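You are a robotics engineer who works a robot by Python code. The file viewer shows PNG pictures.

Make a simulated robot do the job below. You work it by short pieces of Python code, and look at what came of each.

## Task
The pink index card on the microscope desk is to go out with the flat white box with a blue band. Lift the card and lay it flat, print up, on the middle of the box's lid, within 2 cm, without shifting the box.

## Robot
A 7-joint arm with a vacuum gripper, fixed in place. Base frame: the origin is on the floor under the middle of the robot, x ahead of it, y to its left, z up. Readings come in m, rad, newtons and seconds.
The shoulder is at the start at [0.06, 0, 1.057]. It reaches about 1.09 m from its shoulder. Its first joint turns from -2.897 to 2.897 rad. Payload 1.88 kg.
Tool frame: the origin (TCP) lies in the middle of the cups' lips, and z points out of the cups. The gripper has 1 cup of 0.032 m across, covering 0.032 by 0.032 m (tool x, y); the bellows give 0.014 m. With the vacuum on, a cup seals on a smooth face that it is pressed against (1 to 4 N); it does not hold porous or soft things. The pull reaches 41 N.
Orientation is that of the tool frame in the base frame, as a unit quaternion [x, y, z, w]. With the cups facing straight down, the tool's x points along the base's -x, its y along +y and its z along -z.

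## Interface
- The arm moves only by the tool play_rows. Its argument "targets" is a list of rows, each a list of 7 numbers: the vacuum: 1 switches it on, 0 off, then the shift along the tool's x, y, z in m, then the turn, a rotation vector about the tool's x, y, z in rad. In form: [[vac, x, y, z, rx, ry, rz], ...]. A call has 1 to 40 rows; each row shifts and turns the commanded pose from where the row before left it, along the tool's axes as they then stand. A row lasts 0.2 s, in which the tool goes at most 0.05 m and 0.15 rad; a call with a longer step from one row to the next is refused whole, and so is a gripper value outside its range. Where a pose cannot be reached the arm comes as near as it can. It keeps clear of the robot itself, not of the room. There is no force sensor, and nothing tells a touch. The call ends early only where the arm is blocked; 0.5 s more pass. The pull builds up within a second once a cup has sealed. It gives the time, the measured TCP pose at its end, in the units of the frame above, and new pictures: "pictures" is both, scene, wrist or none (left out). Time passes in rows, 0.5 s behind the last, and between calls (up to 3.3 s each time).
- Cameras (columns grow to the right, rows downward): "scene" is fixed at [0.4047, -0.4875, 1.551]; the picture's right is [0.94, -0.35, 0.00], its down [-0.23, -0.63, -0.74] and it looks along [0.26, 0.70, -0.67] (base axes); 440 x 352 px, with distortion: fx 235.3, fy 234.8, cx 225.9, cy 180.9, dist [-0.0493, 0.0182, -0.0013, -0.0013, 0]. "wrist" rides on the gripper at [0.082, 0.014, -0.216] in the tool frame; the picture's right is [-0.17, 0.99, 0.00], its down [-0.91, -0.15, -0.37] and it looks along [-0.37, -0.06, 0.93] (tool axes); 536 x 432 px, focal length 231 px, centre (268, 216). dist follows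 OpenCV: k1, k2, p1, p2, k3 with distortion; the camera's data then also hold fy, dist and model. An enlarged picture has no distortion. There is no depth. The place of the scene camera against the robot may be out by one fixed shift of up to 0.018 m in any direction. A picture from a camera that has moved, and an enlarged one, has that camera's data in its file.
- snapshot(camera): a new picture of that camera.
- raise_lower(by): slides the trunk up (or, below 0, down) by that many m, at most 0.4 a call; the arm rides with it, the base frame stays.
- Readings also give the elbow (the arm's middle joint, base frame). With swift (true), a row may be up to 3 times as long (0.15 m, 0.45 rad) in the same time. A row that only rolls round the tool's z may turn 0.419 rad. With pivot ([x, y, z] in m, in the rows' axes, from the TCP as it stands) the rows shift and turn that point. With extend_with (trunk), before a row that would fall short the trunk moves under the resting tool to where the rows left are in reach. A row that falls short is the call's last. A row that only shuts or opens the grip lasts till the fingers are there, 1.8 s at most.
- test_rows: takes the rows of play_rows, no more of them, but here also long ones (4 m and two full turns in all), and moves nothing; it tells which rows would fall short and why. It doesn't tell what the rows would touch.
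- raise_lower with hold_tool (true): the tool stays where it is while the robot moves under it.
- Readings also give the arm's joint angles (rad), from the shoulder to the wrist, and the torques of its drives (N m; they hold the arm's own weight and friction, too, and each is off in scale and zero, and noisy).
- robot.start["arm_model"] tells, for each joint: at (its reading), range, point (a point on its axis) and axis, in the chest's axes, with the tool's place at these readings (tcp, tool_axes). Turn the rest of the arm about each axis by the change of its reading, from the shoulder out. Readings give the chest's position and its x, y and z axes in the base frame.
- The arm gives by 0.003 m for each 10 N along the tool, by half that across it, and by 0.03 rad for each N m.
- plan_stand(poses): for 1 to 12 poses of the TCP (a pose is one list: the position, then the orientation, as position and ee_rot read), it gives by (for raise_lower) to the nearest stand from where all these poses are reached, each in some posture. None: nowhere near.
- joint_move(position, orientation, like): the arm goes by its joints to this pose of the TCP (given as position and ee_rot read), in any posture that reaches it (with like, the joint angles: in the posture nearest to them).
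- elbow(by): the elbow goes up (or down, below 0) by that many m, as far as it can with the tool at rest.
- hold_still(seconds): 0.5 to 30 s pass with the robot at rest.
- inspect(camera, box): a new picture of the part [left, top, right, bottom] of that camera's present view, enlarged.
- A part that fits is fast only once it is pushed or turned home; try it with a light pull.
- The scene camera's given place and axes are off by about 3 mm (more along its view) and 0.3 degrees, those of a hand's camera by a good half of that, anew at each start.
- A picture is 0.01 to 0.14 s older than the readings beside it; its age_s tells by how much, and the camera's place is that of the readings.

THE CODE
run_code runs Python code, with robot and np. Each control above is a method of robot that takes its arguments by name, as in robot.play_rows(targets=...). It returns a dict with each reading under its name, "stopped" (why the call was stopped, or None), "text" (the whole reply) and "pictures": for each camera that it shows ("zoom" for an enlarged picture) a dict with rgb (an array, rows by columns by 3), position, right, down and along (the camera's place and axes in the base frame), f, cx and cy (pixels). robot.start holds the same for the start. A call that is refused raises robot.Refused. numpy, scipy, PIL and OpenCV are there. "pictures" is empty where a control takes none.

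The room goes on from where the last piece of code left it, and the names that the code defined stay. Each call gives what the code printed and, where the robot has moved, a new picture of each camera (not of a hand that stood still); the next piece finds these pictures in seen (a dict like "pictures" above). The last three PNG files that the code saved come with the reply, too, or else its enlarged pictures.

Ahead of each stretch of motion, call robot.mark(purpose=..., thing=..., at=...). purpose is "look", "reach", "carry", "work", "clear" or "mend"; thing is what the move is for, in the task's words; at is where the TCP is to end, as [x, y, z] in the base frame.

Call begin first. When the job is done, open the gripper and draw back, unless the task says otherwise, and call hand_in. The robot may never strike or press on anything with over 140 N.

Request:
begin()

```text
The code runs in /workdir/runs/start0.
time: 0.0
position: [0.4389, 0.1872, 1.0954]
ee_rot: [0.0, 1.0, 0.0, 0.0]
joint angles: [-0.457, -0.129, 0.271, 1.646, -0.483, 1.62, -0.026]
joint torques: [-0.46, -10.42, -13.62, -10.43, 0.03, 0.23, 0.05]
elbow: [0.0948, 0.0196, 1.4434]
trunk travel left (down, up): [-0.5, 0.09]
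chest position: [-0.0003, 0.0012, 1.0565]
chest axes: [[1.0, 0.0, -0.0001], [0.0, 1.0, -0.0006], [0.0001, 0.0006, 1.0]]
at 0 s; pictures: scene, wrist
```

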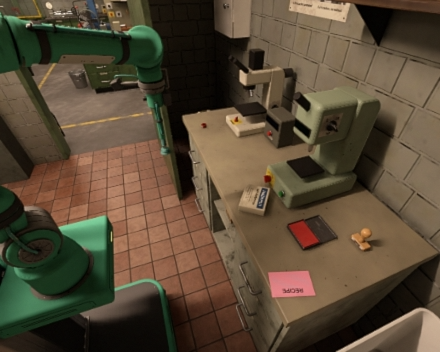

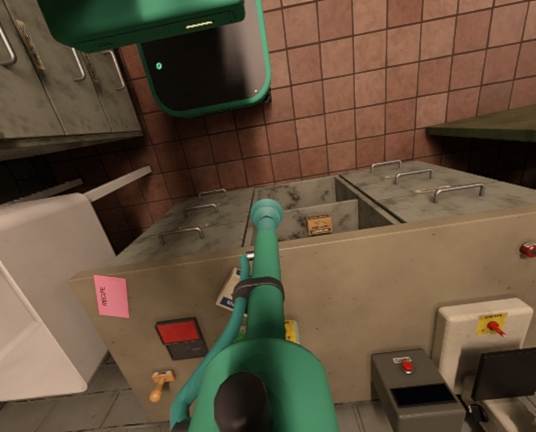

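```python
import json
from PIL import Image
def show(d,pre=''):
    for k,v in d.items():
        if k=='rgb': print(pre,k,v.shape)
        elif isinstance(v,dict): print(pre,k); show(v,pre+'  ')
        else: print(pre,k,v)
show(robot.start)
z1=robot.inspect(camera='scene',box=[255,255,335,315])
show(z1)
z2=robot.inspect(camera='scene',box=[220,170,300,230])
z3=robot.inspect(camera='scene',box=[170,90,440,350])
```

```text
stopped None
 text time: 0.0
position: [0.4389, 0.1872, 1.0954]
ee_rot: [0.0, 1.0, 0.0, 0.0]
joint angles: [-0.457, -0.129, 0.271, 1.646, -0.483, 1.62, -0.026]
joint torques: [-0.46, -10.42, -13.62, -10.43, 0.03, 0.23, 0.05]
elbow: [0.0948, 0.0196, 1.4434]
trunk travel left (down, up): [-0.5, 0.09]
chest position: [-0.0003, 0.0012, 1.0565]
chest axes: [[1.0, 0.0, -0.0001], [0.0, 1.0, -0.0006], [0.0001, 0.0006, 1.0]]
 time 0.0
 position [0.4389, 0.1872, 1.0954]
 ee_rot [0.0, 1.0, 0.0, 0.0]
 joint angles [-0.457, -0.129, 0.271, 1.646, -0.483, 1.62, -0.026]
 joint torques [-0.46, -10.42, -13.62, -10.43, 0.03, 0.23, 0.05]
 elbow [0.0948, 0.0196, 1.4434]
 trunk travel left (down, up) [-0.5, 0.09]
 chest position [-0.0003, 0.0012, 1.0565]
 chest axes [[1.0, 0.0, -0.0001], [0.0, 1.0, -0.0006], [0.0001, 0.0006, 1.0]]
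 pictures
   scene
     position [ 0.4047 -0.4875  1.551 ]
     right [ 0.9366 -0.3505  0.    ]
     down [-0.2343 -0.6259 -0.7439]
     along [ 0.2607  0.6967 -0.6683]
     f 235.3
     cx 225.9
     cy 180.9
     fy 234.8
     dist [-0.0493  0.0182 -0.0013 -0.0013  0.    ]
     model radial
     age_s 0.096
     rgb (352, 440, 3)
   wrist
     position [0.3578 0.1997 1.3109]
     right [1.654e-01 9.863e-01 9.000e-04]
     down [ 0.9139 -0.1536  0.3756]
     along [ 0.3706 -0.0613 -0.9268]
     f 231.3
     cx 268.0
     cy 216.0
     age_s 0.087
     rgb (432, 536, 3)
 arm_model
   at [-0.45763, -0.12985, 0.27035, 1.64585, -0.48346, 1.61914, -0.02583]
   range [[-2.86234, 2.86234], [-1.46608, 2.05949], [-0.45379, 1.65806], [0.03491, 2.56563], [-2.86234, 2.86234], [-2.86234, 2.86234], [-3.00197, 3.00197]]
   point [[0.0599, -0.0005, -0.1724], [0.0599, -0.0006, 0.0006], [0.0368, -0.0121, 0.1972], [0.0968, 0.0173, 0.388], [0.2116, 0.0739, 0.4005], [0.4396, 0.1862, 0.3449], [0.4396, 0.1862, 0.2749]]
   axis [[0.0001, 0.0006, -1.0], [-0.4419, 0.8971, 0.0005], [-0.4419, 0.8971, 0.0005], [-0.4419, 0.8971, 0.0005], [0.8763, 0.4318, -0.2135], [0.0224, 0.866, -0.4996], [0.0001, 0.0006, -1.0]]
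   slides [False, False, False, False, False, False, False]
   tcp [0.4396, 0.1864, 0.0389]
   tool_axes [[-1.0, 0.0, -0.0001], [0.0, 1.0, 0.0006], [0.0001, 0.0006, -1.0]]
 stopped None
 text 5.32 times; it has an f, cx and cy of its own
 5.32 times; it has an f, cx and cy of its own 
 pictures
   zoom
     position [ 0.4047 -0.4875  1.551 ]
     right [ 0.9366 -0.3505  0.    ]
     down [-0.2343 -0.6259 -0.7439]
     along [ 0.2607  0.6967 -0.6683]
     f 1252.0
     cx -156.3
     cy -390.9
     age_s 0.096
     rgb (351, 440, 3)
at 0 s; pictures: 002_zoom.png, 003_zoom.png, 004_zoom.png
```

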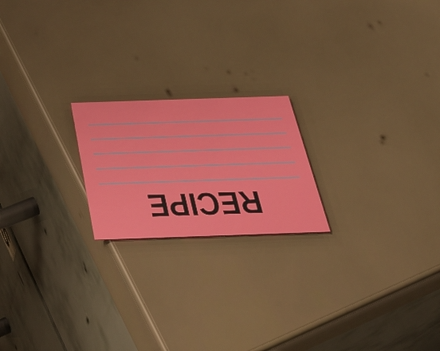

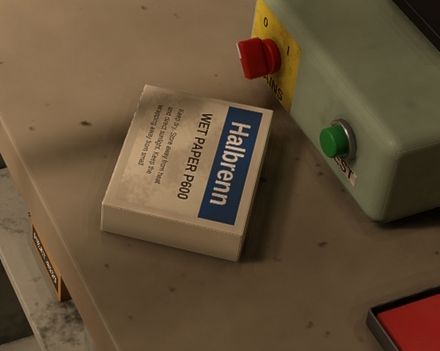

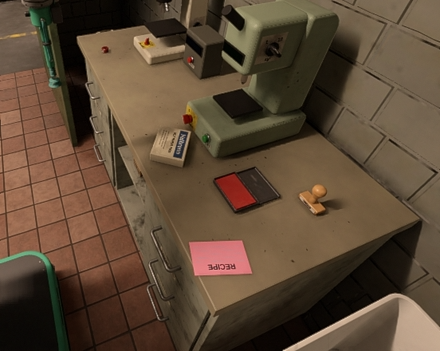

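```python
w1=robot.inspect(camera='wrist',box=[65,255,165,335])
w2=robot.inspect(camera='wrist',box=[195,245,305,335])
for z in (z1,z2,w1,w2):
    p=z['pictures']['zoom']; print({k:v for k,v in p.items() if k!='rgb'},p['rgb'].shape)
```

```text
{'position': array([ 0.4047, -0.4875,  1.551 ]), 'right': array([ 0.9366, -0.3505,  0.    ]), 'down': array([-0.2343, -0.6259, -0.7439]), 'along': array([ 0.2607,  0.6967, -0.6683]), 'f': 1252.0, 'cx': -156.3, 'cy': -390.9, 'age_s': 0.096} (351, 440, 3)
{'position': array([ 0.4047, -0.4875,  1.551 ]), 'right': array([ 0.9366, -0.3505,  0.    ]), 'down': array([-0.2343, -0.6259, -0.7439]), 'along': array([ 0.2607,  0.6967, -0.6683]), 'f': 1283.9, 'cx': 32.1, 'cy': 69.7, 'age_s': 0.096} (351, 440, 3)
{'position': array([0.3578, 0.1997, 1.3109]), 'right': array([1.654e-01, 9.863e-01, 9.000e-04]), 'down': array([ 0.9139, -0.1536,  0.3756]), 'along': array([ 0.3706, -0.0613, -0.9268]), 'f': 1239.8, 'cx': 1088.1, 'cy': -207.4, 'age_s': 0.087} (432, 536, 3)
{'position': array([0.3578, 0.1997, 1.3109]), 'right': array([1.654e-01, 9.863e-01, 9.000e-04]), 'down': array([ 0.9139, -0.1536,  0.3756]), 'along': array([ 0.3706, -0.0613, -0.9268]), 'f': 1110.2, 'cx': 354.4, 'cy': -139.2, 'age_s': 0.087} (432, 536, 3)
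at 0 s; pictures: 005_zoom.png, 006_zoom.png
```

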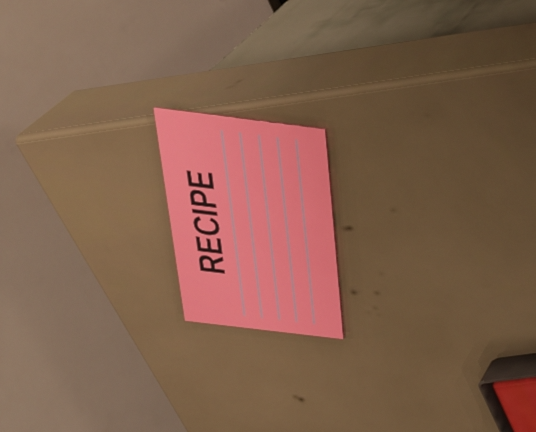

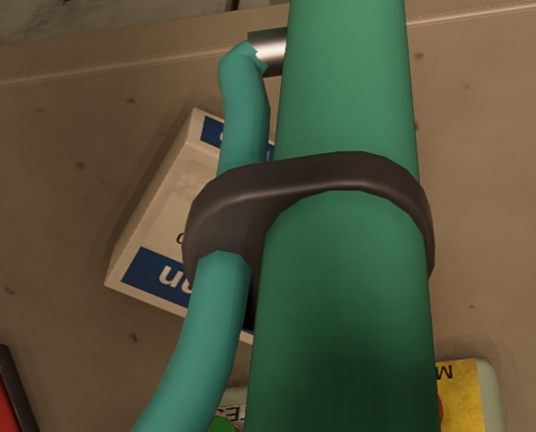

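```python
def ray(p,u,v):
    d=np.array(p['along'])+np.array(p['right'])*(u-p['cx'])/p['f']+np.array(p['down'])*(v-p['cy'])/p['f']
    return np.array(p['position'],float),d/np.linalg.norm(d)
def tri(rs):
    A=np.zeros((3,3));b=np.zeros(3)
    for o,d in rs:
        M=np.eye(3)-np.outer(d,d);A+=M;b+=M@o
    x=np.linalg.solve(A,b)
    return x,[np.linalg.norm(np.cross(x-o,d)) for o,d in rs]
def onz(p,u,v,z):
    o,d=ray(p,u,v);return o+d*(z-o[2])/d[2]
def proj(p,x):
    r=np.array(x)-p['position'];zz=r@p['along']
    return np.array([p['cx']+p['f']*(r@p['right'])/zz,p['cy']+p['f']*(r@p['down'])/zz])
P=lambda z:z['pictures']['zoom']
np.set_printoptions(precision=4,suppress=True)
cs=[(331,232),(94,239),(71,102),(289,96)]
cw=[(185,320),(154,108),(325,129),(343,338)]
C=[]
for a,b in zip(cs,cw):
    x,e=tri([ray(P(z1),*a),ray(P(w1),*b)]);print(x,np.round(e,4));C.append(x)
C=np.array(C);print(C.mean(0),[np.linalg.norm(C[i]-C[(i+1)%4]) for i in range(4)])
# box
for a,b in [((241,236),(105,283)),((102,203),(190,137))]:
    print(tri([ray(P(z2),*a),ray(P(w2),*b)]))
Image.fromarray(P(z2)['rgb']).crop((80,60,300,280)).resize((880,880),Image.BICUBIC).save('a.png')
Image.fromarray(P(w2)['rgb']).crop((80,90,340,350)).resize((1040,1040),Image.BICUBIC).save('b.png')
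```

```text
[ 0.7507 -0.3179  0.8411] [0.0016 0.0016]
[ 0.6283 -0.2758  0.8421] [0.0008 0.0008]
[ 0.6525 -0.2031  0.8428] [0.0015 0.0015]
[ 0.7748 -0.245   0.8418] [0.002 0.002]
[ 0.7016 -0.2604  0.842 ] [np.float64(0.129442149328296), np.float64(0.07654913041637518), np.float64(0.12916518222029513), np.float64(0.07679765459138761)]
(array([0.7429, 0.0081, 0.8706]), [np.float64(0.0021767796790667705), np.float64(0.0021767796790666564)])
(array([0.6642, 0.0701, 0.8703]), [np.float64(0.0027717707237969046), np.float64(0.0027717707237970802)])
at 0 s; pictures: a.png, b.png
```

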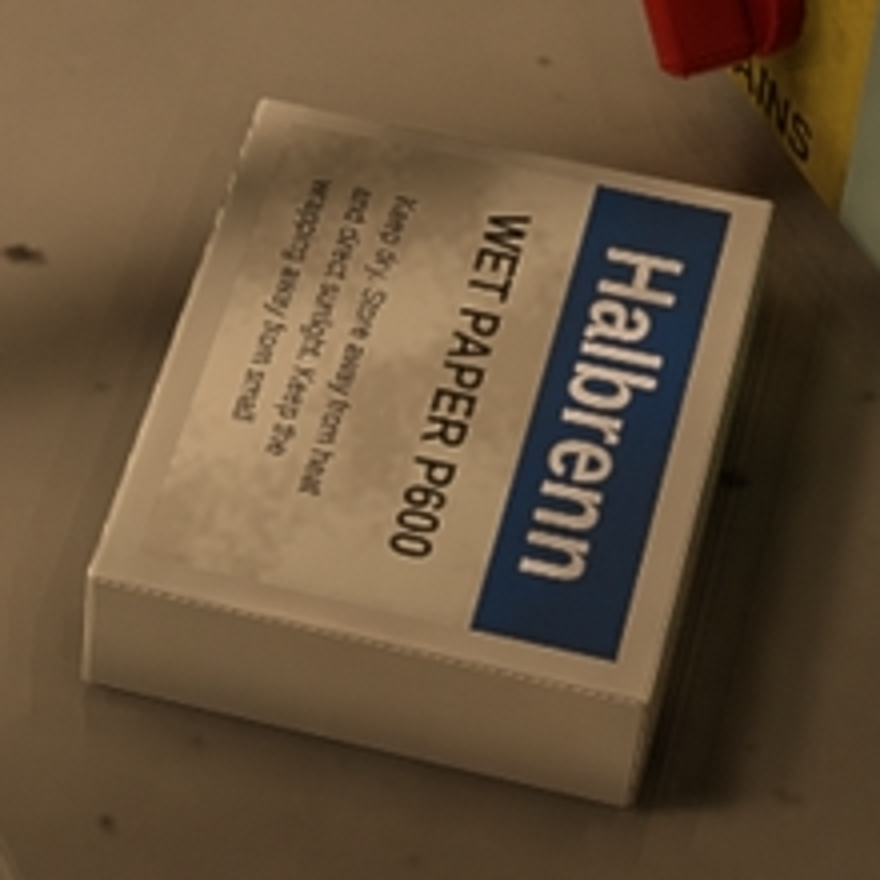

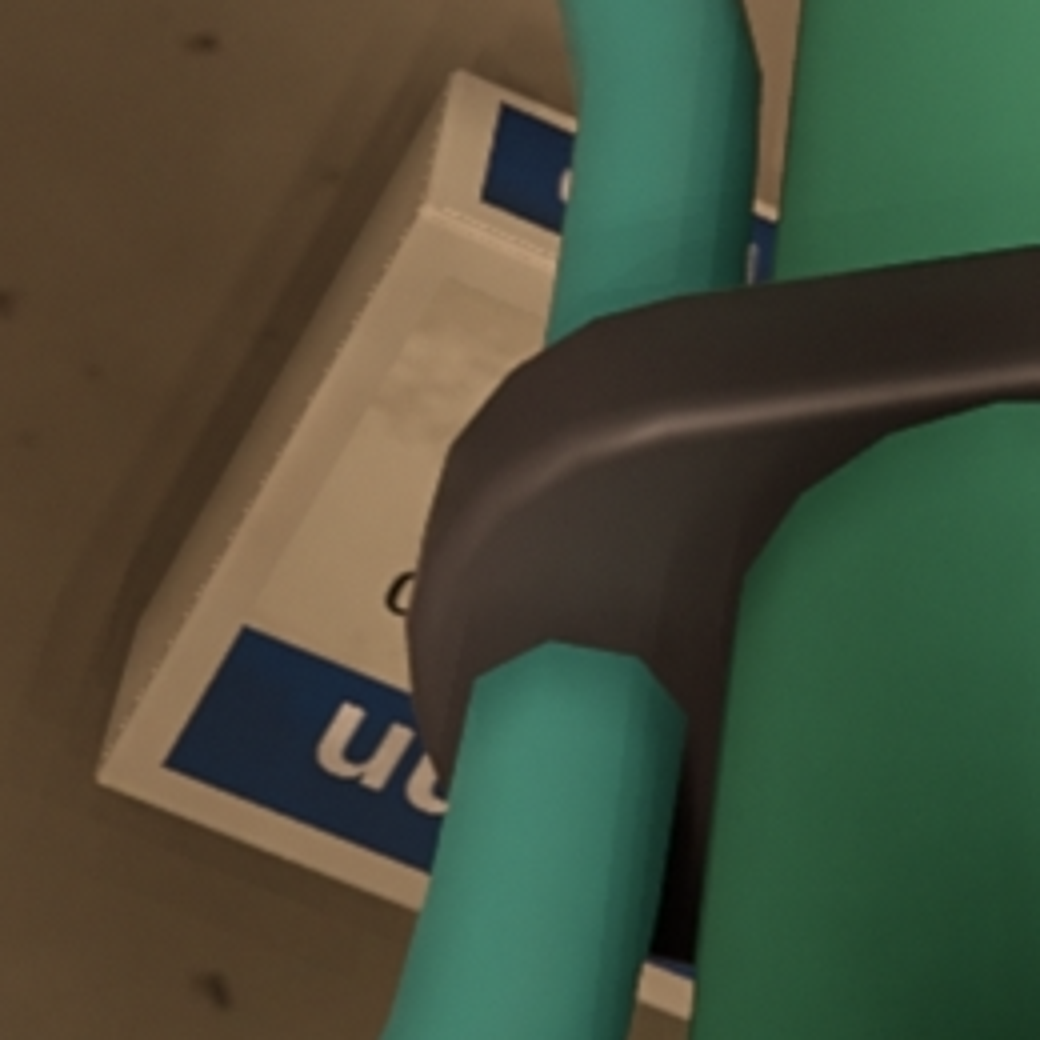

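```python
bs=[(145.75,84.5),(273.25,110.5),(241.25,235.75),(102.5,203)]
for z in (0.865,0.872,0.88):
    B=np.array([onz(P(z2),*a,z) for a in bs]);print(z,B,B.mean(0),[round(np.linalg.norm(B[i]-B[(i+1)%4]),4) for i in range(4)])
for z in (0.84,0.845,0.85,0.855):
    Cw=np.array([onz(P(w1),*a,z) for a in cw]);Cs=np.array([onz(P(z1),*a,z) for a in cs])
    print(z,Cw.mean(0),[round(np.linalg.norm(Cw[i]-Cw[(i+1)%4]),4) for i in range(4)],Cs.mean(0),[round(np.linalg.norm(Cs[i]-Cs[(i+1)%4]),4) for i in range(4)])
z4=robot.inspect(camera='scene',box=[230,70,390,220])
z5=robot.inspect(camera='scene',box=[120,20,220,180])
w3=robot.inspect(camera='wrist',box=[130,230,400,432])
```

```text
0.865 [[0.7502 0.1798 0.865 ]
 [0.8302 0.1182 0.865 ]
 [0.7483 0.0138 0.865 ]
 [0.6695 0.0761 0.865 ]] [0.7495 0.097  0.865 ] [np.float64(0.101), np.float64(0.1327), np.float64(0.1005), np.float64(0.1315)]
0.872 [[0.7467 0.173  0.872 ]
 [0.8258 0.1121 0.872 ]
 [0.7448 0.0087 0.872 ]
 [0.6668 0.0703 0.872 ]] [0.746 0.091 0.872] [np.float64(0.0999), np.float64(0.1313), np.float64(0.0995), np.float64(0.1301)]
0.88 [[0.7426 0.1652 0.88  ]
 [0.8209 0.105  0.88  ]
 [0.7408 0.0028 0.88  ]
 [0.6637 0.0638 0.88  ]] [0.742  0.0842 0.88  ] [np.float64(0.0988), np.float64(0.1298), np.float64(0.0983), np.float64(0.1286)]
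0.84 [ 0.7012 -0.262   0.84  ] [np.float64(0.1278), np.float64(0.0762), np.float64(0.1279), np.float64(0.0764)] [ 0.704  -0.2592  0.84  ] [np.float64(0.1302), np.float64(0.0777), np.float64(0.1298), np.float64(0.0777)]
0.845 [ 0.6975 -0.2571  0.845 ] [np.float64(0.1264), np.float64(0.0754), np.float64(0.1265), np.float64(0.0756)] [ 0.7019 -0.2609  0.845 ] [np.float64(0.1293), np.float64(0.0771), np.float64(0.1289), np.float64(0.0772)]
0.85 [ 0.6939 -0.2522  0.85  ] [np.float64(0.1251), np.float64(0.0746), np.float64(0.1251), np.float64(0.0748)] [ 0.6997 -0.2625  0.85  ] [np.float64(0.1284), np.float64(0.0766), np.float64(0.128), np.float64(0.0766)]
0.855 [ 0.6902 -0.2473  0.855 ] [np.float64(0.1237), np.float64(0.0738), np.float64(0.1238), np.float64(0.074)] [ 0.6976 -0.2641  0.855 ] [np.float64(0.1275), np.float64(0.076), np.float64(0.1271), np.float64(0.0761)]
at 0 s; pictures: 007_zoom.png, 008_zoom.png, 009_zoom.png
```

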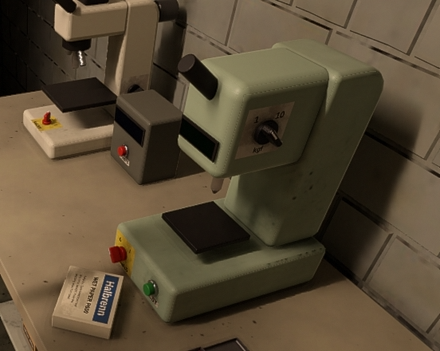

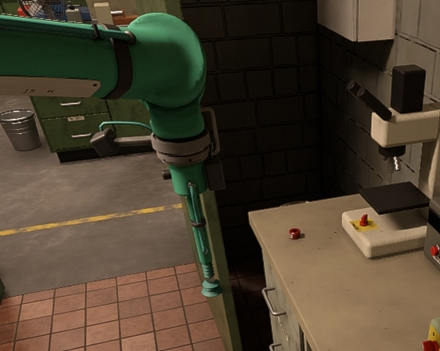

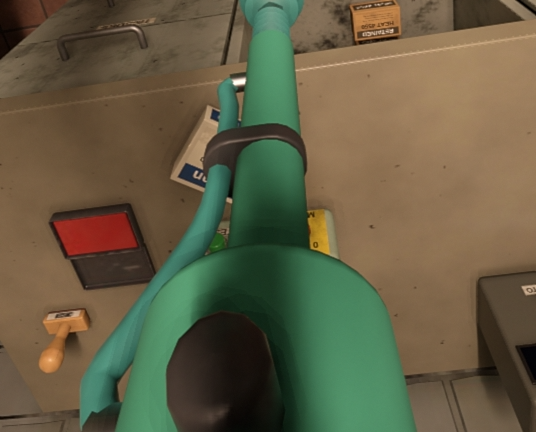

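```python
z6=robot.inspect(camera='scene',box=[130,110,200,170])
tcp=np.array(robot.start['position'])
print(proj(P(z6),tcp))
im=Image.fromarray(P(z6)['rgb']).resize((880,702),Image.BICUBIC);im.save('a.png')
from scipy.spatial.transform import Rotation as R
R0=R.from_quat([0,1,0,0])
def ori(yaw): return R.from_euler('z',yaw,degrees=True)*R0
for ya,yb in [(0,71),(-35,36),(-71,0)]:
    print(robot.plan_stand(poses=[[0.70,-0.26,0.84,*ori(ya).as_quat()],[0.746,0.09,0.87,*ori(yb).as_quat()]]))
```

```text
[219.7471 255.2851]
{'stopped': None, 'text': 'by: 0.0', 'by': 0.0, 'pictures': {}}
{'stopped': None, 'text': 'by: 0.0', 'by': 0.0, 'pictures': {}}
{'stopped': None, 'text': 'by: 0.0', 'by': 0.0, 'pictures': {}}
at 0 s; pictures: scene, wrist, a.png
```

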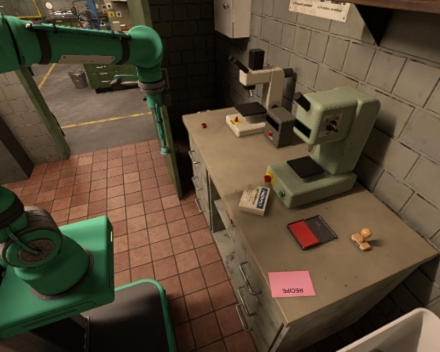

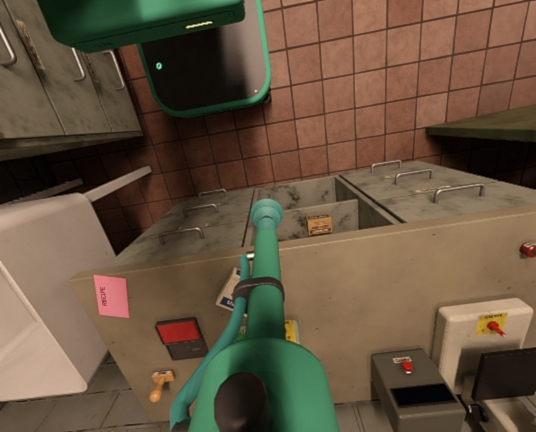

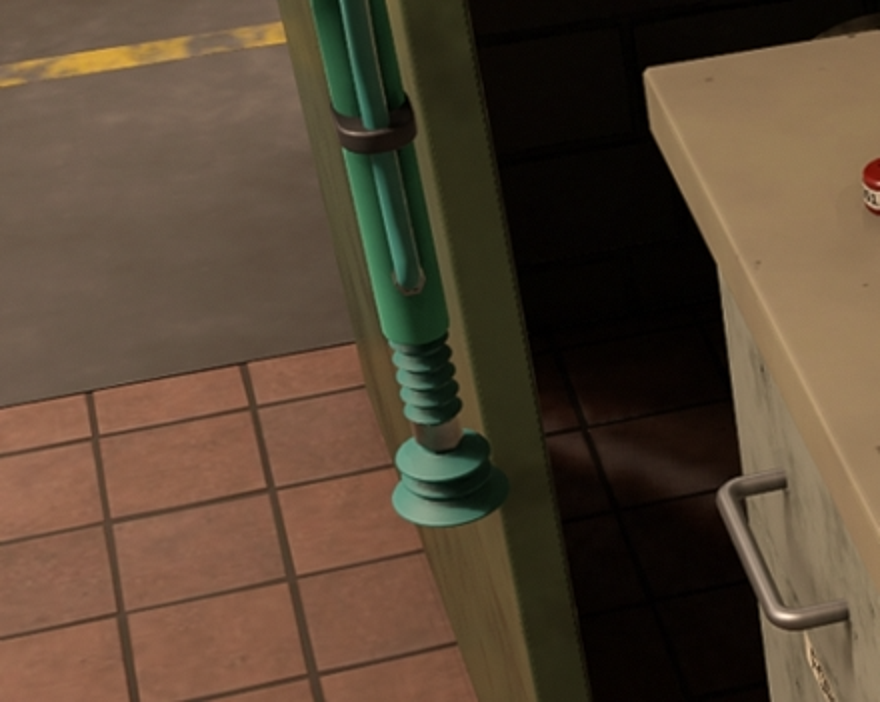

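```python
cmd={'p':np.array(robot.start['position'],float),'yaw':0.0}
def rows_for(pts,vac):
    # pts: list of (xyz, yaw deg); vac: scalar or list
    p=cmd['p'].copy();Rc=ori(cmd['yaw']);rows=[]
    for i,(q,yw) in enumerate(pts):
        Rn=ori(yw);d=Rc.inv().apply(np.array(q)-p);rv=(Rc.inv()*Rn).as_rotvec()
        v=vac[i] if hasattr(vac,'__len__') else vac
        rows.append([v,*map(float,d),*map(float,rv)]);p=np.array(q,float);Rc=Rn
    return rows
def play(pts,vac,pictures='both'):
    rows=rows_for(pts,vac)
    r=robot.play_rows(targets=rows,pictures=pictures)
    cmd['p']=np.array(pts[-1][0],float);cmd['yaw']=pts[-1][1]
    print(r['text']);print('stopped',r['stopped'],'cmd',cmd)
    return r
def prof(n,a=3,b=3):
    w=np.array([min(1,(i+1)/(a+0.5),(n-i)/(b+0.5)) for i in range(n)]);return np.cumsum(w)/w.sum()
W1=np.array([0.63,-0.14,0.99])
pts=[(cmd['p']+(W1-cmd['p'])*s,0.0) for s in prof(11,2,2)]
rows=rows_for(pts,0);print(max(np.linalg.norm(r[1:4]) for r in rows))
t=robot.test_rows(targets=rows+rows_for([(cmd['p']+np.array([0.70,-0.26,0.84])-W1,0)],0));print(t['text'])
robot.mark(purpose='reach',thing='pink index card',at=[0.70,-0.26,0.84])
r1=play(pts,0)
```

```text
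0.04184087453978962
every row is in reach
time: 3.5
position: [0.6309, -0.1412, 0.9918]
ee_rot: [0.0, 1.0, 0.0, 0.0]
joint angles: [0.241, 0.342, 0.265, 1.292, -0.428, 1.475, -0.667]
joint torques: [-1.14, -19.7, -16.99, -10.15, -0.03, 0.22, 0.15]
elbow: [0.2647, -0.0517, 1.3831]
joints allow a turn about the tool's z of: [3.665, -2.269]
trunk travel left (down, up): [-0.5, 0.09]
chest position: [0.0006, -0.0006, 1.0559]
chest axes: [[1.0, 0.0, -0.0007], [0.0, 1.0, -0.0001], [0.0007, 0.0001, 1.0]]
stopped None cmd {'p': array([ 0.63, -0.14,  0.99]), 'yaw': 0.0}
at 3 s; pictures: scene, wrist
```

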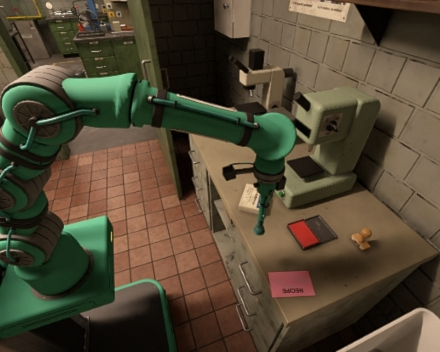

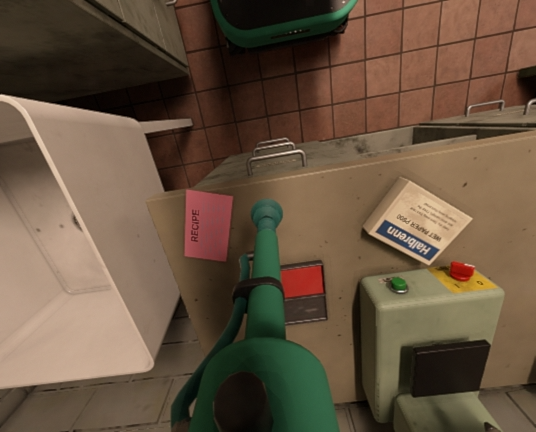

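```python
w4=robot.inspect(camera='wrist',box=[155,180,265,270])
w5=robot.inspect(camera='wrist',box=[355,170,485,275])
z7=robot.inspect(camera='scene',box=[225,195,300,255])
print(proj(P(z7),r1['position']))
for z in (w4,w5): print({k:v for k,v in P(z).items() if k!='rgb'})
Image.fromarray(P(w4)['rgb']).resize((1072,864),Image.BICUBIC).save('a.png')
Image.fromarray(P(w5)['rgb']).resize((1072,864),Image.BICUBIC).save('b.png')
Image.fromarray(P(z7)['rgb']).resize((880,702),Image.BICUBIC).save('c.png')
```

```text
[188.7252 212.1931]
{'position': array([ 0.5471, -0.1274,  1.207 ]), 'right': array([ 0.164 ,  0.9865, -0.0011]), 'down': array([ 0.9147, -0.1516,  0.3747]), 'along': array([ 0.3694, -0.0625, -0.9271]), 'f': 1110.2, 'cx': 546.4, 'cy': 172.8, 'age_s': 0.097}
{'position': array([ 0.5471, -0.1274,  1.207 ]), 'right': array([ 0.164 ,  0.9865, -0.0011]), 'down': array([ 0.9147, -0.1516,  0.3747]), 'along': array([ 0.3694, -0.0625, -0.9271]), 'f': 951.6, 'cx': -357.4, 'cy': 189.3, 'age_s': 0.097}
at 3 s; pictures: a.png, b.png, c.png
```

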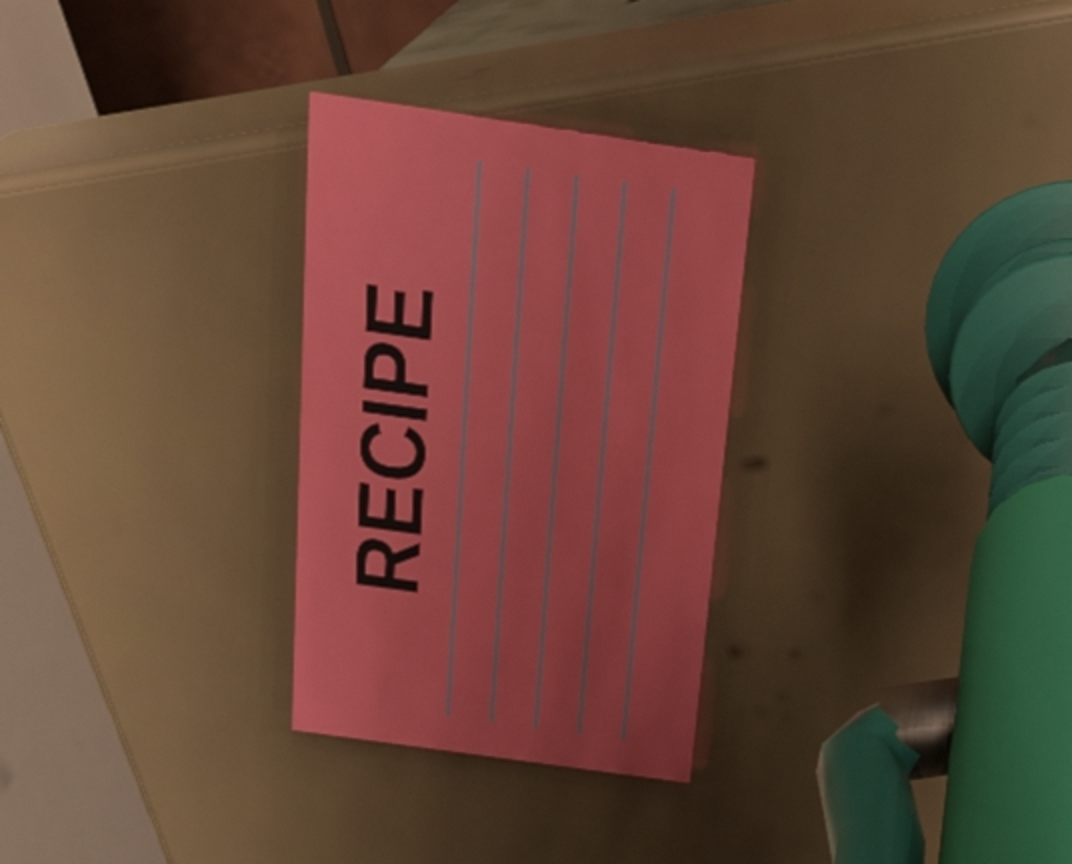

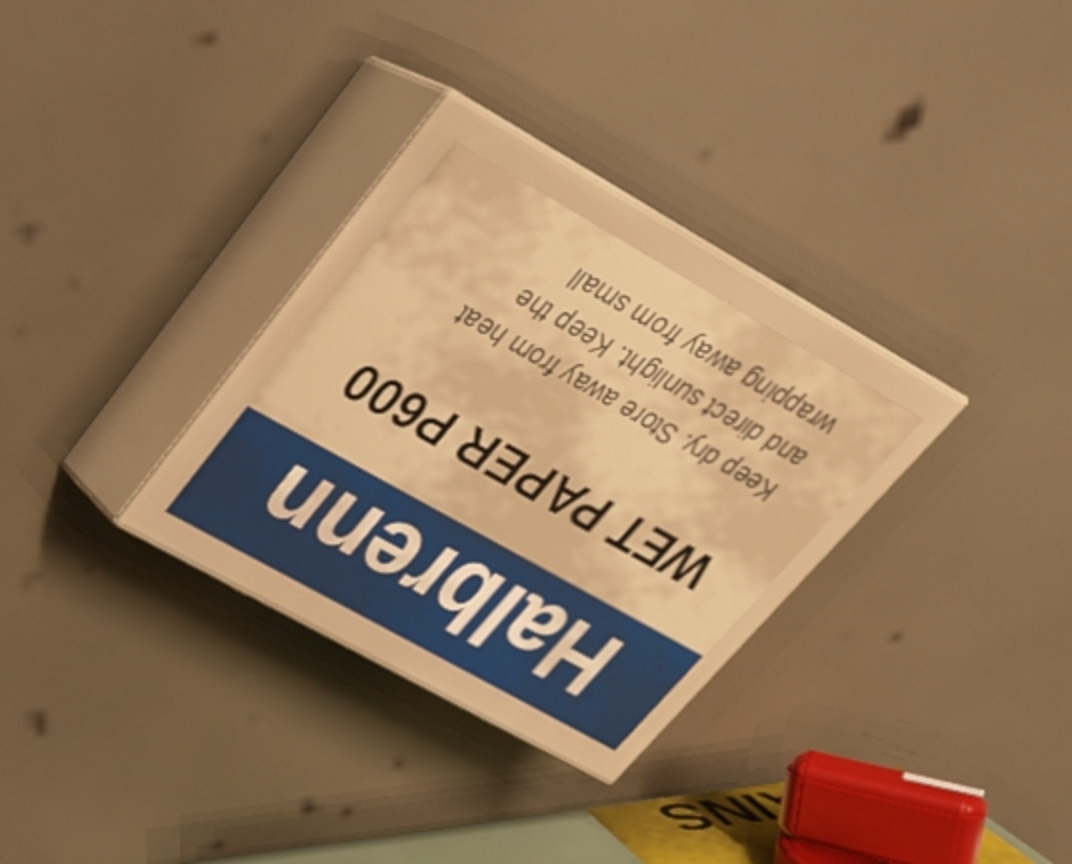

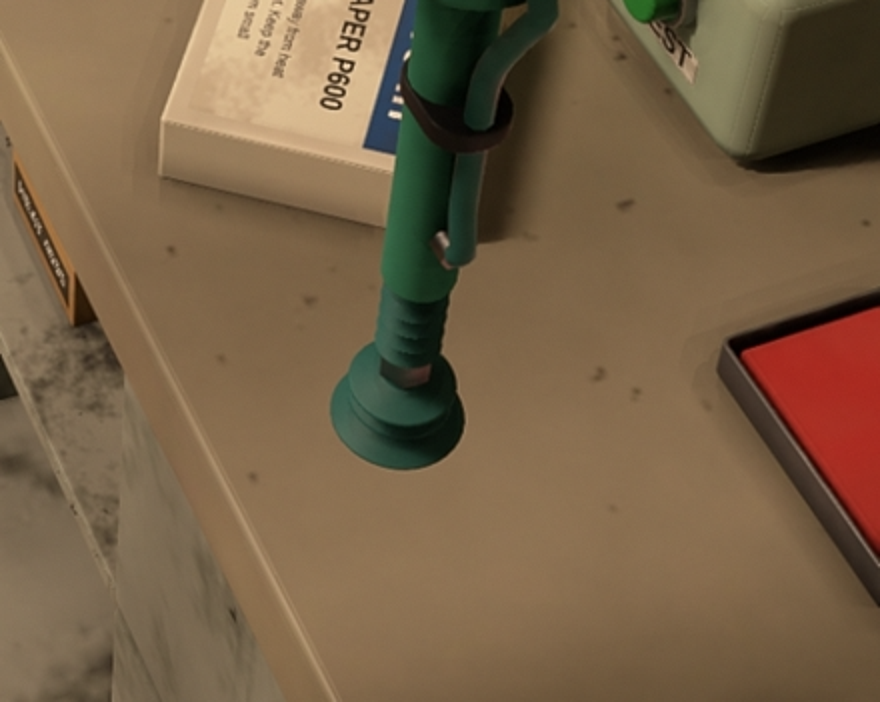

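```python
cw2=[(292/2,730/2),(310/2,92/2),(755/2,157/2),(690/2,782/2)]
bw2=[(968/2,402/2),(612/2,783/2),(117/2,521/2),(447/2,92/2)]
for a,b in zip(cw,cw2): print('card ww',tri([ray(P(w1),*a),ray(P(w4),*b)]))
bw1={2:(80+98/4,90+778/4),3:(80+425/4,90+210/4)}
for i in (2,3): print('box ww',tri([ray(P(w2),*bw1[i]),ray(P(w5),*bw2[i])]))
print('box bottom',tri([ray(P(w2),80+457/4,90+70/4),ray(P(w5),368/2,57/2)]))
from scipy.optimize import least_squares
def rect(c,yaw,L,Wd):
    u=np.array([np.cos(yaw),np.sin(yaw),0]);v=np.array([-np.sin(yaw),np.cos(yaw),0])
    return lambda a,b:np.array(c)+a*L/2*u+b*Wd/2*v
def cam(p,t,rv):
    q=dict(p);Rr=R.from_rotvec(rv)
    q['position']=p['position']+t
    for k in('right','down','along'):q[k]=Rr.apply(p[k])
    return q
def res(x):
    c=rect(x[0:3],x[3],x[4],x[5]);b=rect(x[6:9],x[9],x[10],x[11])
    ts,rs_,tw,rw,t1,t2=x[12:15],x[15:18],x[18:21],x[21:24],x[24:27],x[27:30]
    CC=[c(1,-1),c(-1,-1),c(-1,1),c(1,1)];BB=[b(1,1),b(1,-1),b(-1,-1),b(-1,1)]
    o=[]
    for i in range(4):
        o+=list(proj(cam(P(z1),ts,rs_),CC[i])-cs[i])
        o+=list(proj(cam(P(w1),tw+t1,rw),CC[i])-cw[i])
        o+=list(proj(cam(P(w4),tw+t2,rw),CC[i])-cw2[i])
        o+=list(proj(cam(P(z2),ts,rs_),BB[i])-bs[i])
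        o+=list(proj(cam(P(w5),tw+t2,rw),BB[i])-bw2[i])
    for i in(2,3):o+=list(proj(cam(P(w2),tw+t1,rw),BB[i])-bw1[i])
    o+=list((proj(cam(P(z6),ts,rs_),robot.start['position'])-np.array([225,246.5]))/2)
    o+=list((proj(cam(P(z7),ts,rs_),r1['position'])-np.array([398/2,414/2]))/2)
    o+=list(ts/0.01)+list(rs_/0.004)+list(tw/0.0015)+list(rw/0.002)+list(t1/0.001)+list(t2/0.001)
    return np.array(o)
x0=np.r_[0.70,-0.26,0.842,np.radians(-19),.127,.076,0.746,0.09,0.872,np.radians(52),.13,.10,np.zeros(18)]
s=least_squares(res,x0,x_scale=0.01);x=s.x
sd=np.sqrt(np.diag(np.linalg.inv(s.jac.T@s.jac)))
print('card',x[:3],np.degrees(x[3]),x[4:6],sd[:3]);print('box',x[6:9],np.degrees(x[9]),x[10:12],sd[6:9]);print(x[12:].reshape(-1,3));print(np.round(s.fun,1))
```

```text
card ww (array([ 0.7453, -0.3143,  0.8441]), [np.float64(0.0008977502393396218), np.float64(0.0008977502393394918)])
card ww (array([ 0.6254, -0.274 ,  0.8442]), [np.float64(0.0009427440547164428), np.float64(0.0009427440547165899)])
card ww (array([ 0.6492, -0.2026,  0.8437]), [np.float64(0.0011272627106387212), np.float64(0.001127262710638785)])
card ww (array([ 0.7693, -0.2426,  0.8437]), [np.float64(0.0009877860042443911), np.float64(0.0009877860042445772)])
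box ww (array([0.7397, 0.0072, 0.87  ]), [np.float64(0.0015327293171735405), np.float64(0.0015327293171734028)])
box ww (array([0.6626, 0.0667, 0.8691]), [np.float64(0.0016790343896939536), np.float64(0.0016790343896937808)])
box bottom (array([0.6623, 0.067 , 0.8412]), [np.float64(0.0015039324122542177), np.float64(0.0015039324122540277)])
card [ 0.6969 -0.2584  0.8425] -18.58075925319529 [0.1275 0.0761] [0.0013 0.0013 0.0022]
box [0.7394 0.0896 0.8706] 52.40195833835809 [0.1292 0.098 ] [0.0013 0.0016 0.0018]
[[-0.0013  0.0031 -0.0089]
 [ 0.0008  0.0005  0.0028]
 [-0.0008  0.0009  0.0013]
 [ 0.0012  0.0008 -0.0014]
 [-0.0008 -0.     -0.0006]
 [ 0.0004  0.0004  0.0011]]
[-0.6 -0.6  0.3  0.6 -0.  -0.5  0.4  0.  -0.   0.3  0.7  0.2 -0.5 -0.4
  0.1 -0.7 -0.8 -0.1 -0.  -0.1  0.1  0.8  0.2  0.   0.3  0.6  0.3 -0.7
 -0.5  0.5 -0.3  0.2  0.6  0.8 -0.7  0.2  0.7  0.5  0.9  0.2 -0.  -0.5
 -0.6 -0.9 -0.4 -0.5 -0.2 -0.1 -0.1  0.3 -0.9  0.2  0.1  0.7 -0.5  0.6
  0.8  0.6  0.4 -0.7 -0.8 -0.  -0.6  0.4  0.4  1.1]
at 3 s; pictures: none, as the robot has not moved
```

```python
card=x[:3].copy();lid=x[6:9].copy()
def bez(ctrl,n=400):
    from math import comb
    c=np.array(ctrl,float);k=len(c)-1;t=np.linspace(0,1,n)[:,None]
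    return sum(comb(k,i)*t**i*(1-t)**(k-i)*c[i] for i in range(k+1))
def along(poly,steps):
    d=np.r_[0,np.cumsum(np.linalg.norm(np.diff(poly,axis=0),axis=1))]
    s=np.cumsum(steps)/np.sum(steps)*d[-1]
    return np.array([np.interp(s,d,poly[:,k]) for k in range(3)]).T,d[-1]
G=np.array([card[0],card[1],0.8365])
poly=np.vstack([bez([W1,[0.675,-0.22,0.96],[G[0],G[1],0.93],[G[0],G[1],0.872]]),G])
q,L=along(poly,[18,34,42,40,32,23,15,10,7,5,3]);print(L,q)
pts=[(p,0.0) for p in q]+[(G,0.0)]*3
vac=[0]*(len(q)-1)+[1]*4
robot.mark(purpose='reach',thing='pink index card',at=list(map(float,G)))
r2=play(pts,vac)
z8=robot.inspect(camera='scene',box=[255,250,335,310])
w6=robot.inspect(camera='wrist',box=[200,140,340,290])
```

```text
0.22951218091254738 [[ 0.6384 -0.1549  0.9842]
 [ 0.654  -0.1826  0.972 ]
 [ 0.6724 -0.2152  0.9529]
 [ 0.6875 -0.2418  0.9272]
 [ 0.695  -0.2551  0.8993]
 [ 0.6969 -0.2584  0.8766]
 [ 0.6969 -0.2584  0.8616]
 [ 0.6969 -0.2584  0.8515]
 [ 0.6969 -0.2584  0.8445]
 [ 0.6969 -0.2584  0.8395]
 [ 0.6969 -0.2584  0.8365]]
time: 6.5
position: [0.6957, -0.2592, 0.839]
ee_rot: [0.0, 1.0, 0.0, -0.001]
joint angles: [0.386, 0.75, 0.269, 0.997, -0.375, 1.332, -0.761]
joint torques: [0.0, -16.82, -11.26, -4.33, -0.05, 0.25, 0.09]
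elbow: [0.3573, -0.1225, 1.2777]
joints allow a turn about the tool's z of: [3.665, -2.269]
trunk travel left (down, up): [-0.5, 0.09]
chest position: [0.0004, -0.0006, 1.0559]
chest axes: [[1.0, 0.0, -0.0004], [0.0, 1.0, 0.0], [0.0004, 0.0, 1.0]]
stopped None cmd {'p': array([ 0.6969, -0.2584,  0.8365]), 'yaw': 0.0}
at 6 s; pictures: scene, wrist, 022_zoom.png, 023_zoom.png
```

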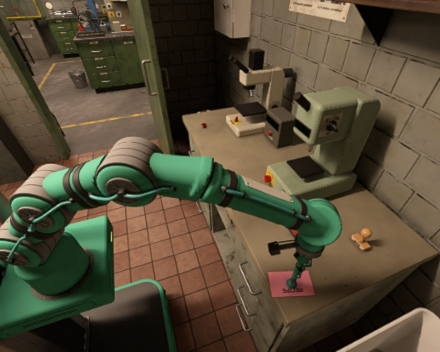

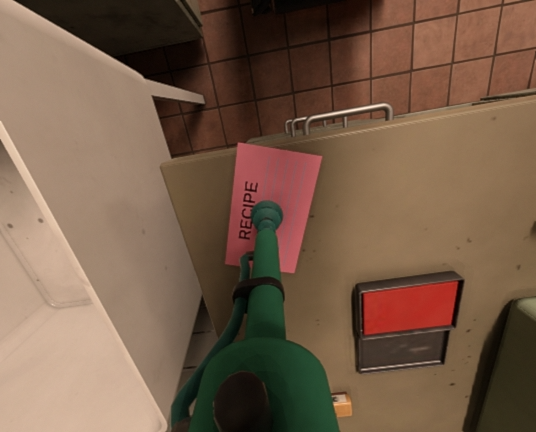

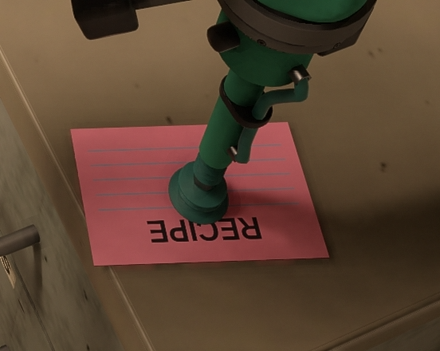

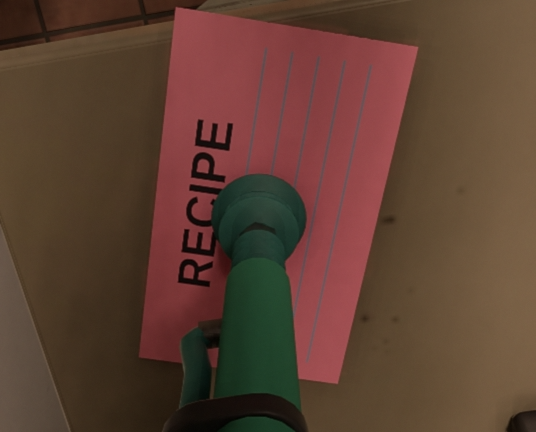

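```python
c8=[(329,257),(93,265),(71,128),(289,122)]
c6=[(139,357),(176,8),(418,46),(338,383)]
sc=lambda z:cam(P(z),x[12:15],x[15:18])
wc=lambda z:cam(P(z),x[18:21],x[21:24])
T=np.array([tri([ray(sc(z8),*a),ray(wc(w6),*b)])[0] for a,b in zip(c8,c6)]);print(T,T.mean(0))
T=np.array([onz(wc(w6),*b,card[2]) for b in c6]);print(T,T.mean(0),[np.linalg.norm(T[i]-T[(i+1)%4]) for i in range(4)])
print('cup',onz(wc(w6),259,217,card[2]))
print([ (proj(P(z8),onz(P(z1),*a,0.85))-b).round(1) for a,b in zip(cs,c8)])
# machine: red switch, head, eyepiece
print(tri([ray(sc(z2),250,55),ray(wc(w5),885/2,790/2)]))
for name,uv in [('eyepiece',(187,63)),('head front low',(180,148)),('head corner',(222,178))]:
    print(name,[onz(sc(z4),*uv,zz).round(3) for zz in (1.05,1.1,1.15,1.2,1.25)])
Image.fromarray(r1['pictures']['wrist']['rgb']).crop((336,232,536,432)).resize((800,800),Image.BICUBIC).save('a.png')
```

```text
[[ 0.7444 -0.314   0.8443]
 [ 0.6248 -0.2735  0.8423]
 [ 0.6485 -0.2022  0.8452]
 [ 0.7692 -0.2423  0.8436]] [ 0.6967 -0.258   0.8439]
[[ 0.7458 -0.3145  0.8425]
 [ 0.6258 -0.2741  0.8425]
 [ 0.6494 -0.2021  0.8425]
 [ 0.7698 -0.2424  0.8425]] [ 0.6977 -0.2583  0.8425] [np.float64(0.12667014602285545), np.float64(0.07573756394178133), np.float64(0.12695277208595598), np.float64(0.07601275676606774)]
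cup [ 0.6977 -0.2607  0.8425]
[array([2.4, 2.6]), array([1.4, 1.6]), array([0.4, 1.6]), array([0.4, 1.6])]
(array([0.826 , 0.1652, 0.8756]), [np.float64(0.0026645803250134746), np.float64(0.0026645803250134894)])
eyepiece [array([1.189, 0.538, 1.05 ]), array([1.109, 0.434, 1.1  ]), array([1.029, 0.33 , 1.15 ]), array([0.949, 0.226, 1.2  ]), array([0.87 , 0.122, 1.25 ])]
head front low [array([0.961, 0.211, 1.05 ]), array([0.904, 0.141, 1.1  ]), array([0.847, 0.07 , 1.15 ]), array([ 0.791, -0.001,  1.2  ]), array([ 0.734, -0.071,  1.25 ])]
head corner [array([0.972, 0.104, 1.05 ]), array([0.915, 0.044, 1.1  ]), array([ 0.857, -0.016,  1.15 ]), array([ 0.799, -0.076,  1.2  ]), array([ 0.741, -0.135,  1.25 ])]
at 6 s; pictures: a.png
```

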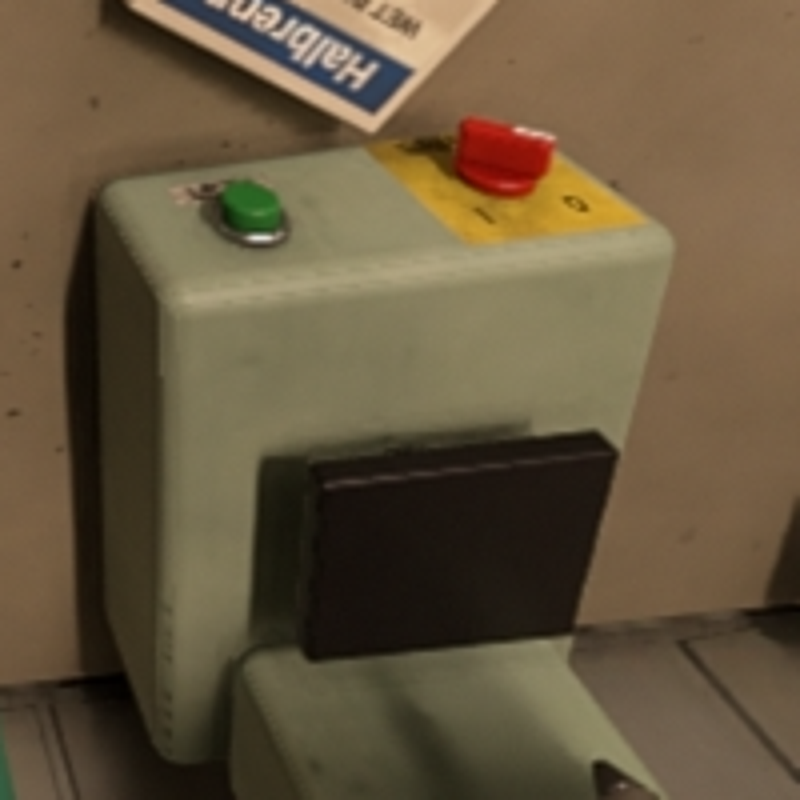

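```python
robot.mark(purpose='carry',thing='pink index card',at=[float(lid[0]),float(lid[1]),float(lid[2])])
pts=[(G+[0,0,0.005],0),(G+[0,0,0.015],0),(G+[0,0.001,0.032],0),(G+[0,0.005,0.050],1.5),(G+[0.001,0.012,0.062],3)]
r3=play(pts,1)
z9=robot.inspect(camera='scene',box=[255,235,345,305])
w7=robot.inspect(camera='wrist',box=[190,130,350,290])
```

```text
time: 7.9
position: [0.6982, -0.2463, 0.898]
ee_rot: [-0.028, 1.0, 0.0, -0.004]
joint angles: [0.368, 0.71, 0.213, 0.986, -0.426, 1.468, -0.845]
joint torques: [0.01, -18.96, -12.17, -5.87, 0.14, 0.13, 0.05]
elbow: [0.3505, -0.1109, 1.2962]
joints allow a turn about the tool's z of: [3.84, -2.094]
trunk travel left (down, up): [-0.5, 0.09]
chest position: [0.0005, -0.0007, 1.0559]
chest axes: [[1.0, 0.0, -0.0006], [0.0, 1.0, 0.0], [0.0006, 0.0, 1.0]]
stopped None cmd {'p': array([ 0.6979, -0.2464,  0.8985]), 'yaw': 3}
at 8 s; pictures: scene, wrist, 026_zoom.png, 027_zoom.png
```

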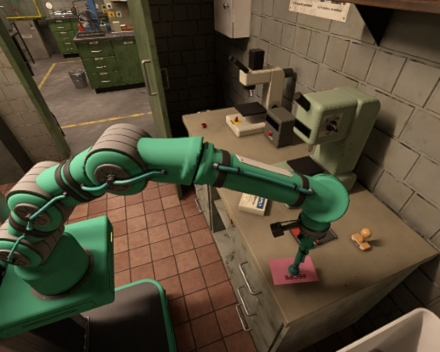

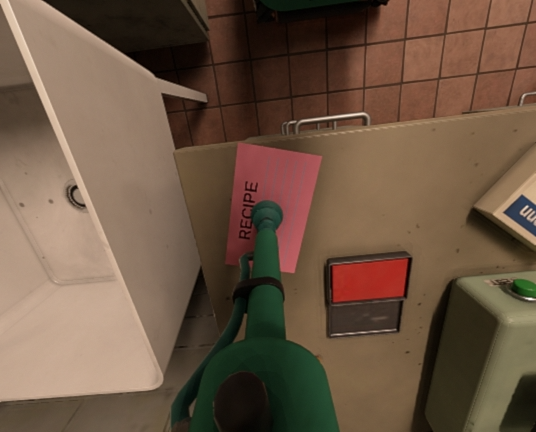

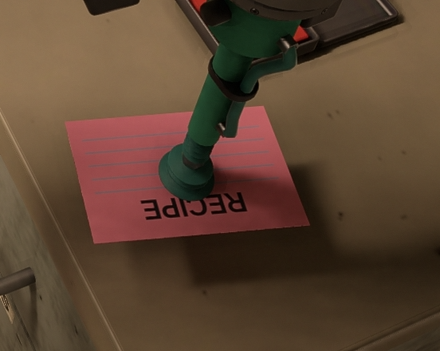

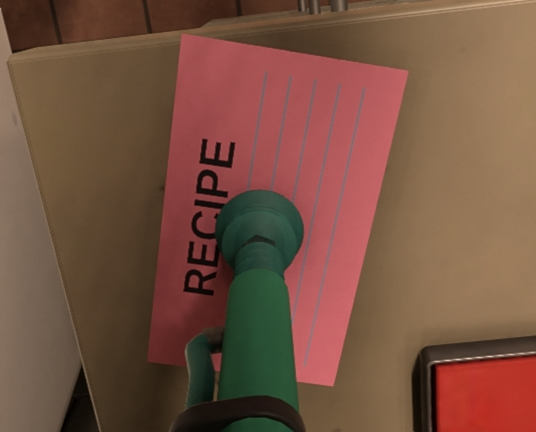

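```python
c9=[(310,225),(94,243),(66,122),(264,106)]
c7=[(148,361),(182,34),(408,71),(333,386)]
T=np.array([tri([ray(sc(z9),*a),ray(wc(w7),*b)])[0] for a,b in zip(c9,c7)]);print(T,T.mean(0)-r3['position'])
def f(y):
    c=rect(y[:3],y[3],x[4],x[5]);CC=[c(1,-1),c(-1,-1),c(-1,1),c(1,1)]
    return np.concatenate([proj(wc(w7),CC[i])-c7[i] for i in range(4)])
s2=least_squares(f,np.r_[0.698,-0.246,0.9,-0.27],x_scale=0.01);print(s2.x[:3]-r3['position'],np.degrees(s2.x[3]),s2.fun)
def f(y):
    c=rect(y[:3],y[3],x[4],x[5]);CC=[c(1,-1),c(-1,-1),c(-1,1),c(1,1)]
    return np.concatenate([proj(wc(w6),CC[i])-c6[i] for i in range(4)])
s3=least_squares(f,np.r_[0.698,-0.246,0.85,-0.27],x_scale=0.01);print(s3.x[:3],s3.x[:3]-r2['position'],np.degrees(s3.x[3]),s3.fun)
off=R.from_euler('z',68,degrees=True).apply(s2.x[:3]-np.array(r3['position']));print(off)
E=np.array([lid[0]-off[0],lid[1]-off[1],0.8660]);S=cmd['p'].copy();print(E)
poly=np.vstack([bez([S,S+[0.004,0.06,0.04],[E[0]-0.012,E[1]-0.09,0.945],[E[0],E[1],0.955],[E[0],E[1],0.895]]),E])
steps=[14,28,40,44,44,44,44,40,33,25,18,13,9,6,4,3]
q,L=along(poly,steps);print(L,sum(steps))
yaws=np.r_[3+68*prof(11,1,2),[71]*5]
ptsC=[(p,float(yw)) for p,yw in zip(q,yaws)]
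for p,yw in ptsC:print(p,round(yw,1))
rows=rows_for(ptsC,1);print(max(np.linalg.norm(r[1:4]) for r in rows),max(np.linalg.norm(r[4:]) for r in rows))
print(robot.test_rows(targets=rows)['text'])
```

```text
[[ 0.7507 -0.2983  0.9019]
 [ 0.6278 -0.2641  0.9017]
 [ 0.6489 -0.1904  0.9003]
 [ 0.7704 -0.2252  0.9033]] [0.0012 0.0018 0.0038]
[0.0018 0.0016 0.0042] -15.458684831642513 [-0.2279  0.2967  0.3103 -0.0148 -0.1994 -0.0896  0.0883 -0.1741]
[ 0.6981 -0.2583  0.8414] [0.0024 0.0009 0.0024] -18.482296232593495 [ 0.6655  0.1185 -0.0831 -0.7614 -0.3306  0.4975 -0.1687  0.2223]
[-0.0009  0.0023  0.0042]
[0.7402 0.0873 0.866 ]
0.3933322179889495 409
[ 0.6988 -0.2347  0.9051] 7.6
[ 0.7014 -0.2097  0.9146] 14.5
[ 0.7057 -0.1727  0.924 ] 21.4
[ 0.7109 -0.1313  0.9312] 28.3
[ 0.7163 -0.0896  0.9362] 35.2
[ 0.7219 -0.0478  0.9393] 42.1
[ 0.7275 -0.0059  0.9401] 48.9
[0.7327 0.0321 0.9375] 55.8
[0.7369 0.0625 0.9299] 62.7
[0.7394 0.0814 0.9158] 68.2
[0.7402 0.0871 0.8997] 71.0
[0.7402 0.0873 0.8872] 71.0
[0.7402 0.0873 0.8785] 71.0
[0.7402 0.0873 0.8727] 71.0
[0.7402 0.0873 0.8689] 71.0
[0.7402 0.0873 0.866 ] 71.0
0.04231071310145733 0.12028620520501475
every row is in reach
at 8 s; pictures: scene, wrist
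```

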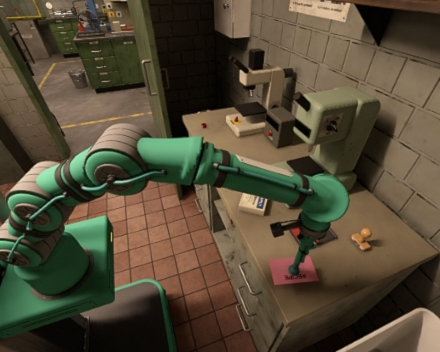

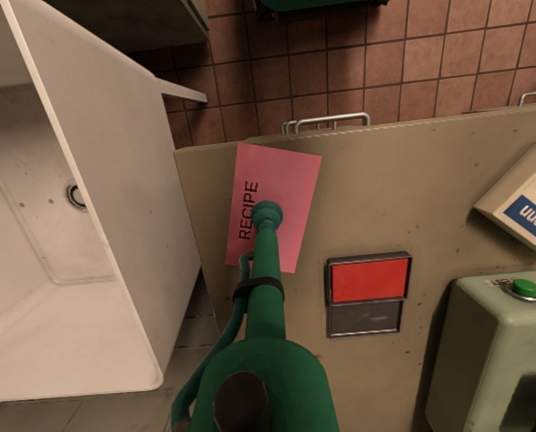

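```python
robot.mark(purpose='carry',thing='pink index card',at=list(map(float,E)))
r4=play(ptsC,1)
z10=robot.inspect(camera='scene',box=[220,170,300,230])
w8=robot.inspect(camera='wrist',box=[185,125,355,300])
```

```text
time: 11.3
position: [0.7405, 0.0873, 0.8683]
ee_rot: [-0.579, 0.815, 0.0, 0.001]
joint angles: [-0.127, 0.73, 0.223, 1.016, -0.391, 1.382, -1.503]
joint torques: [0.05, -15.41, -10.26, -4.67, 0.21, 0.27, 0.12]
elbow: [0.3744, 0.0381, 1.2905]
joints allow a turn about the tool's z of: [4.538, -1.396]
trunk travel left (down, up): [-0.5, 0.09]
chest position: [0.0004, -0.0002, 1.056]
chest axes: [[1.0, 0.0, -0.0005], [0.0, 1.0, -0.0005], [0.0005, 0.0005, 1.0]]
stopped None cmd {'p': array([0.7402, 0.0873, 0.866 ]), 'yaw': 71.0}
at 11 s; pictures: scene, wrist, 032_zoom.png, 033_zoom.png
```

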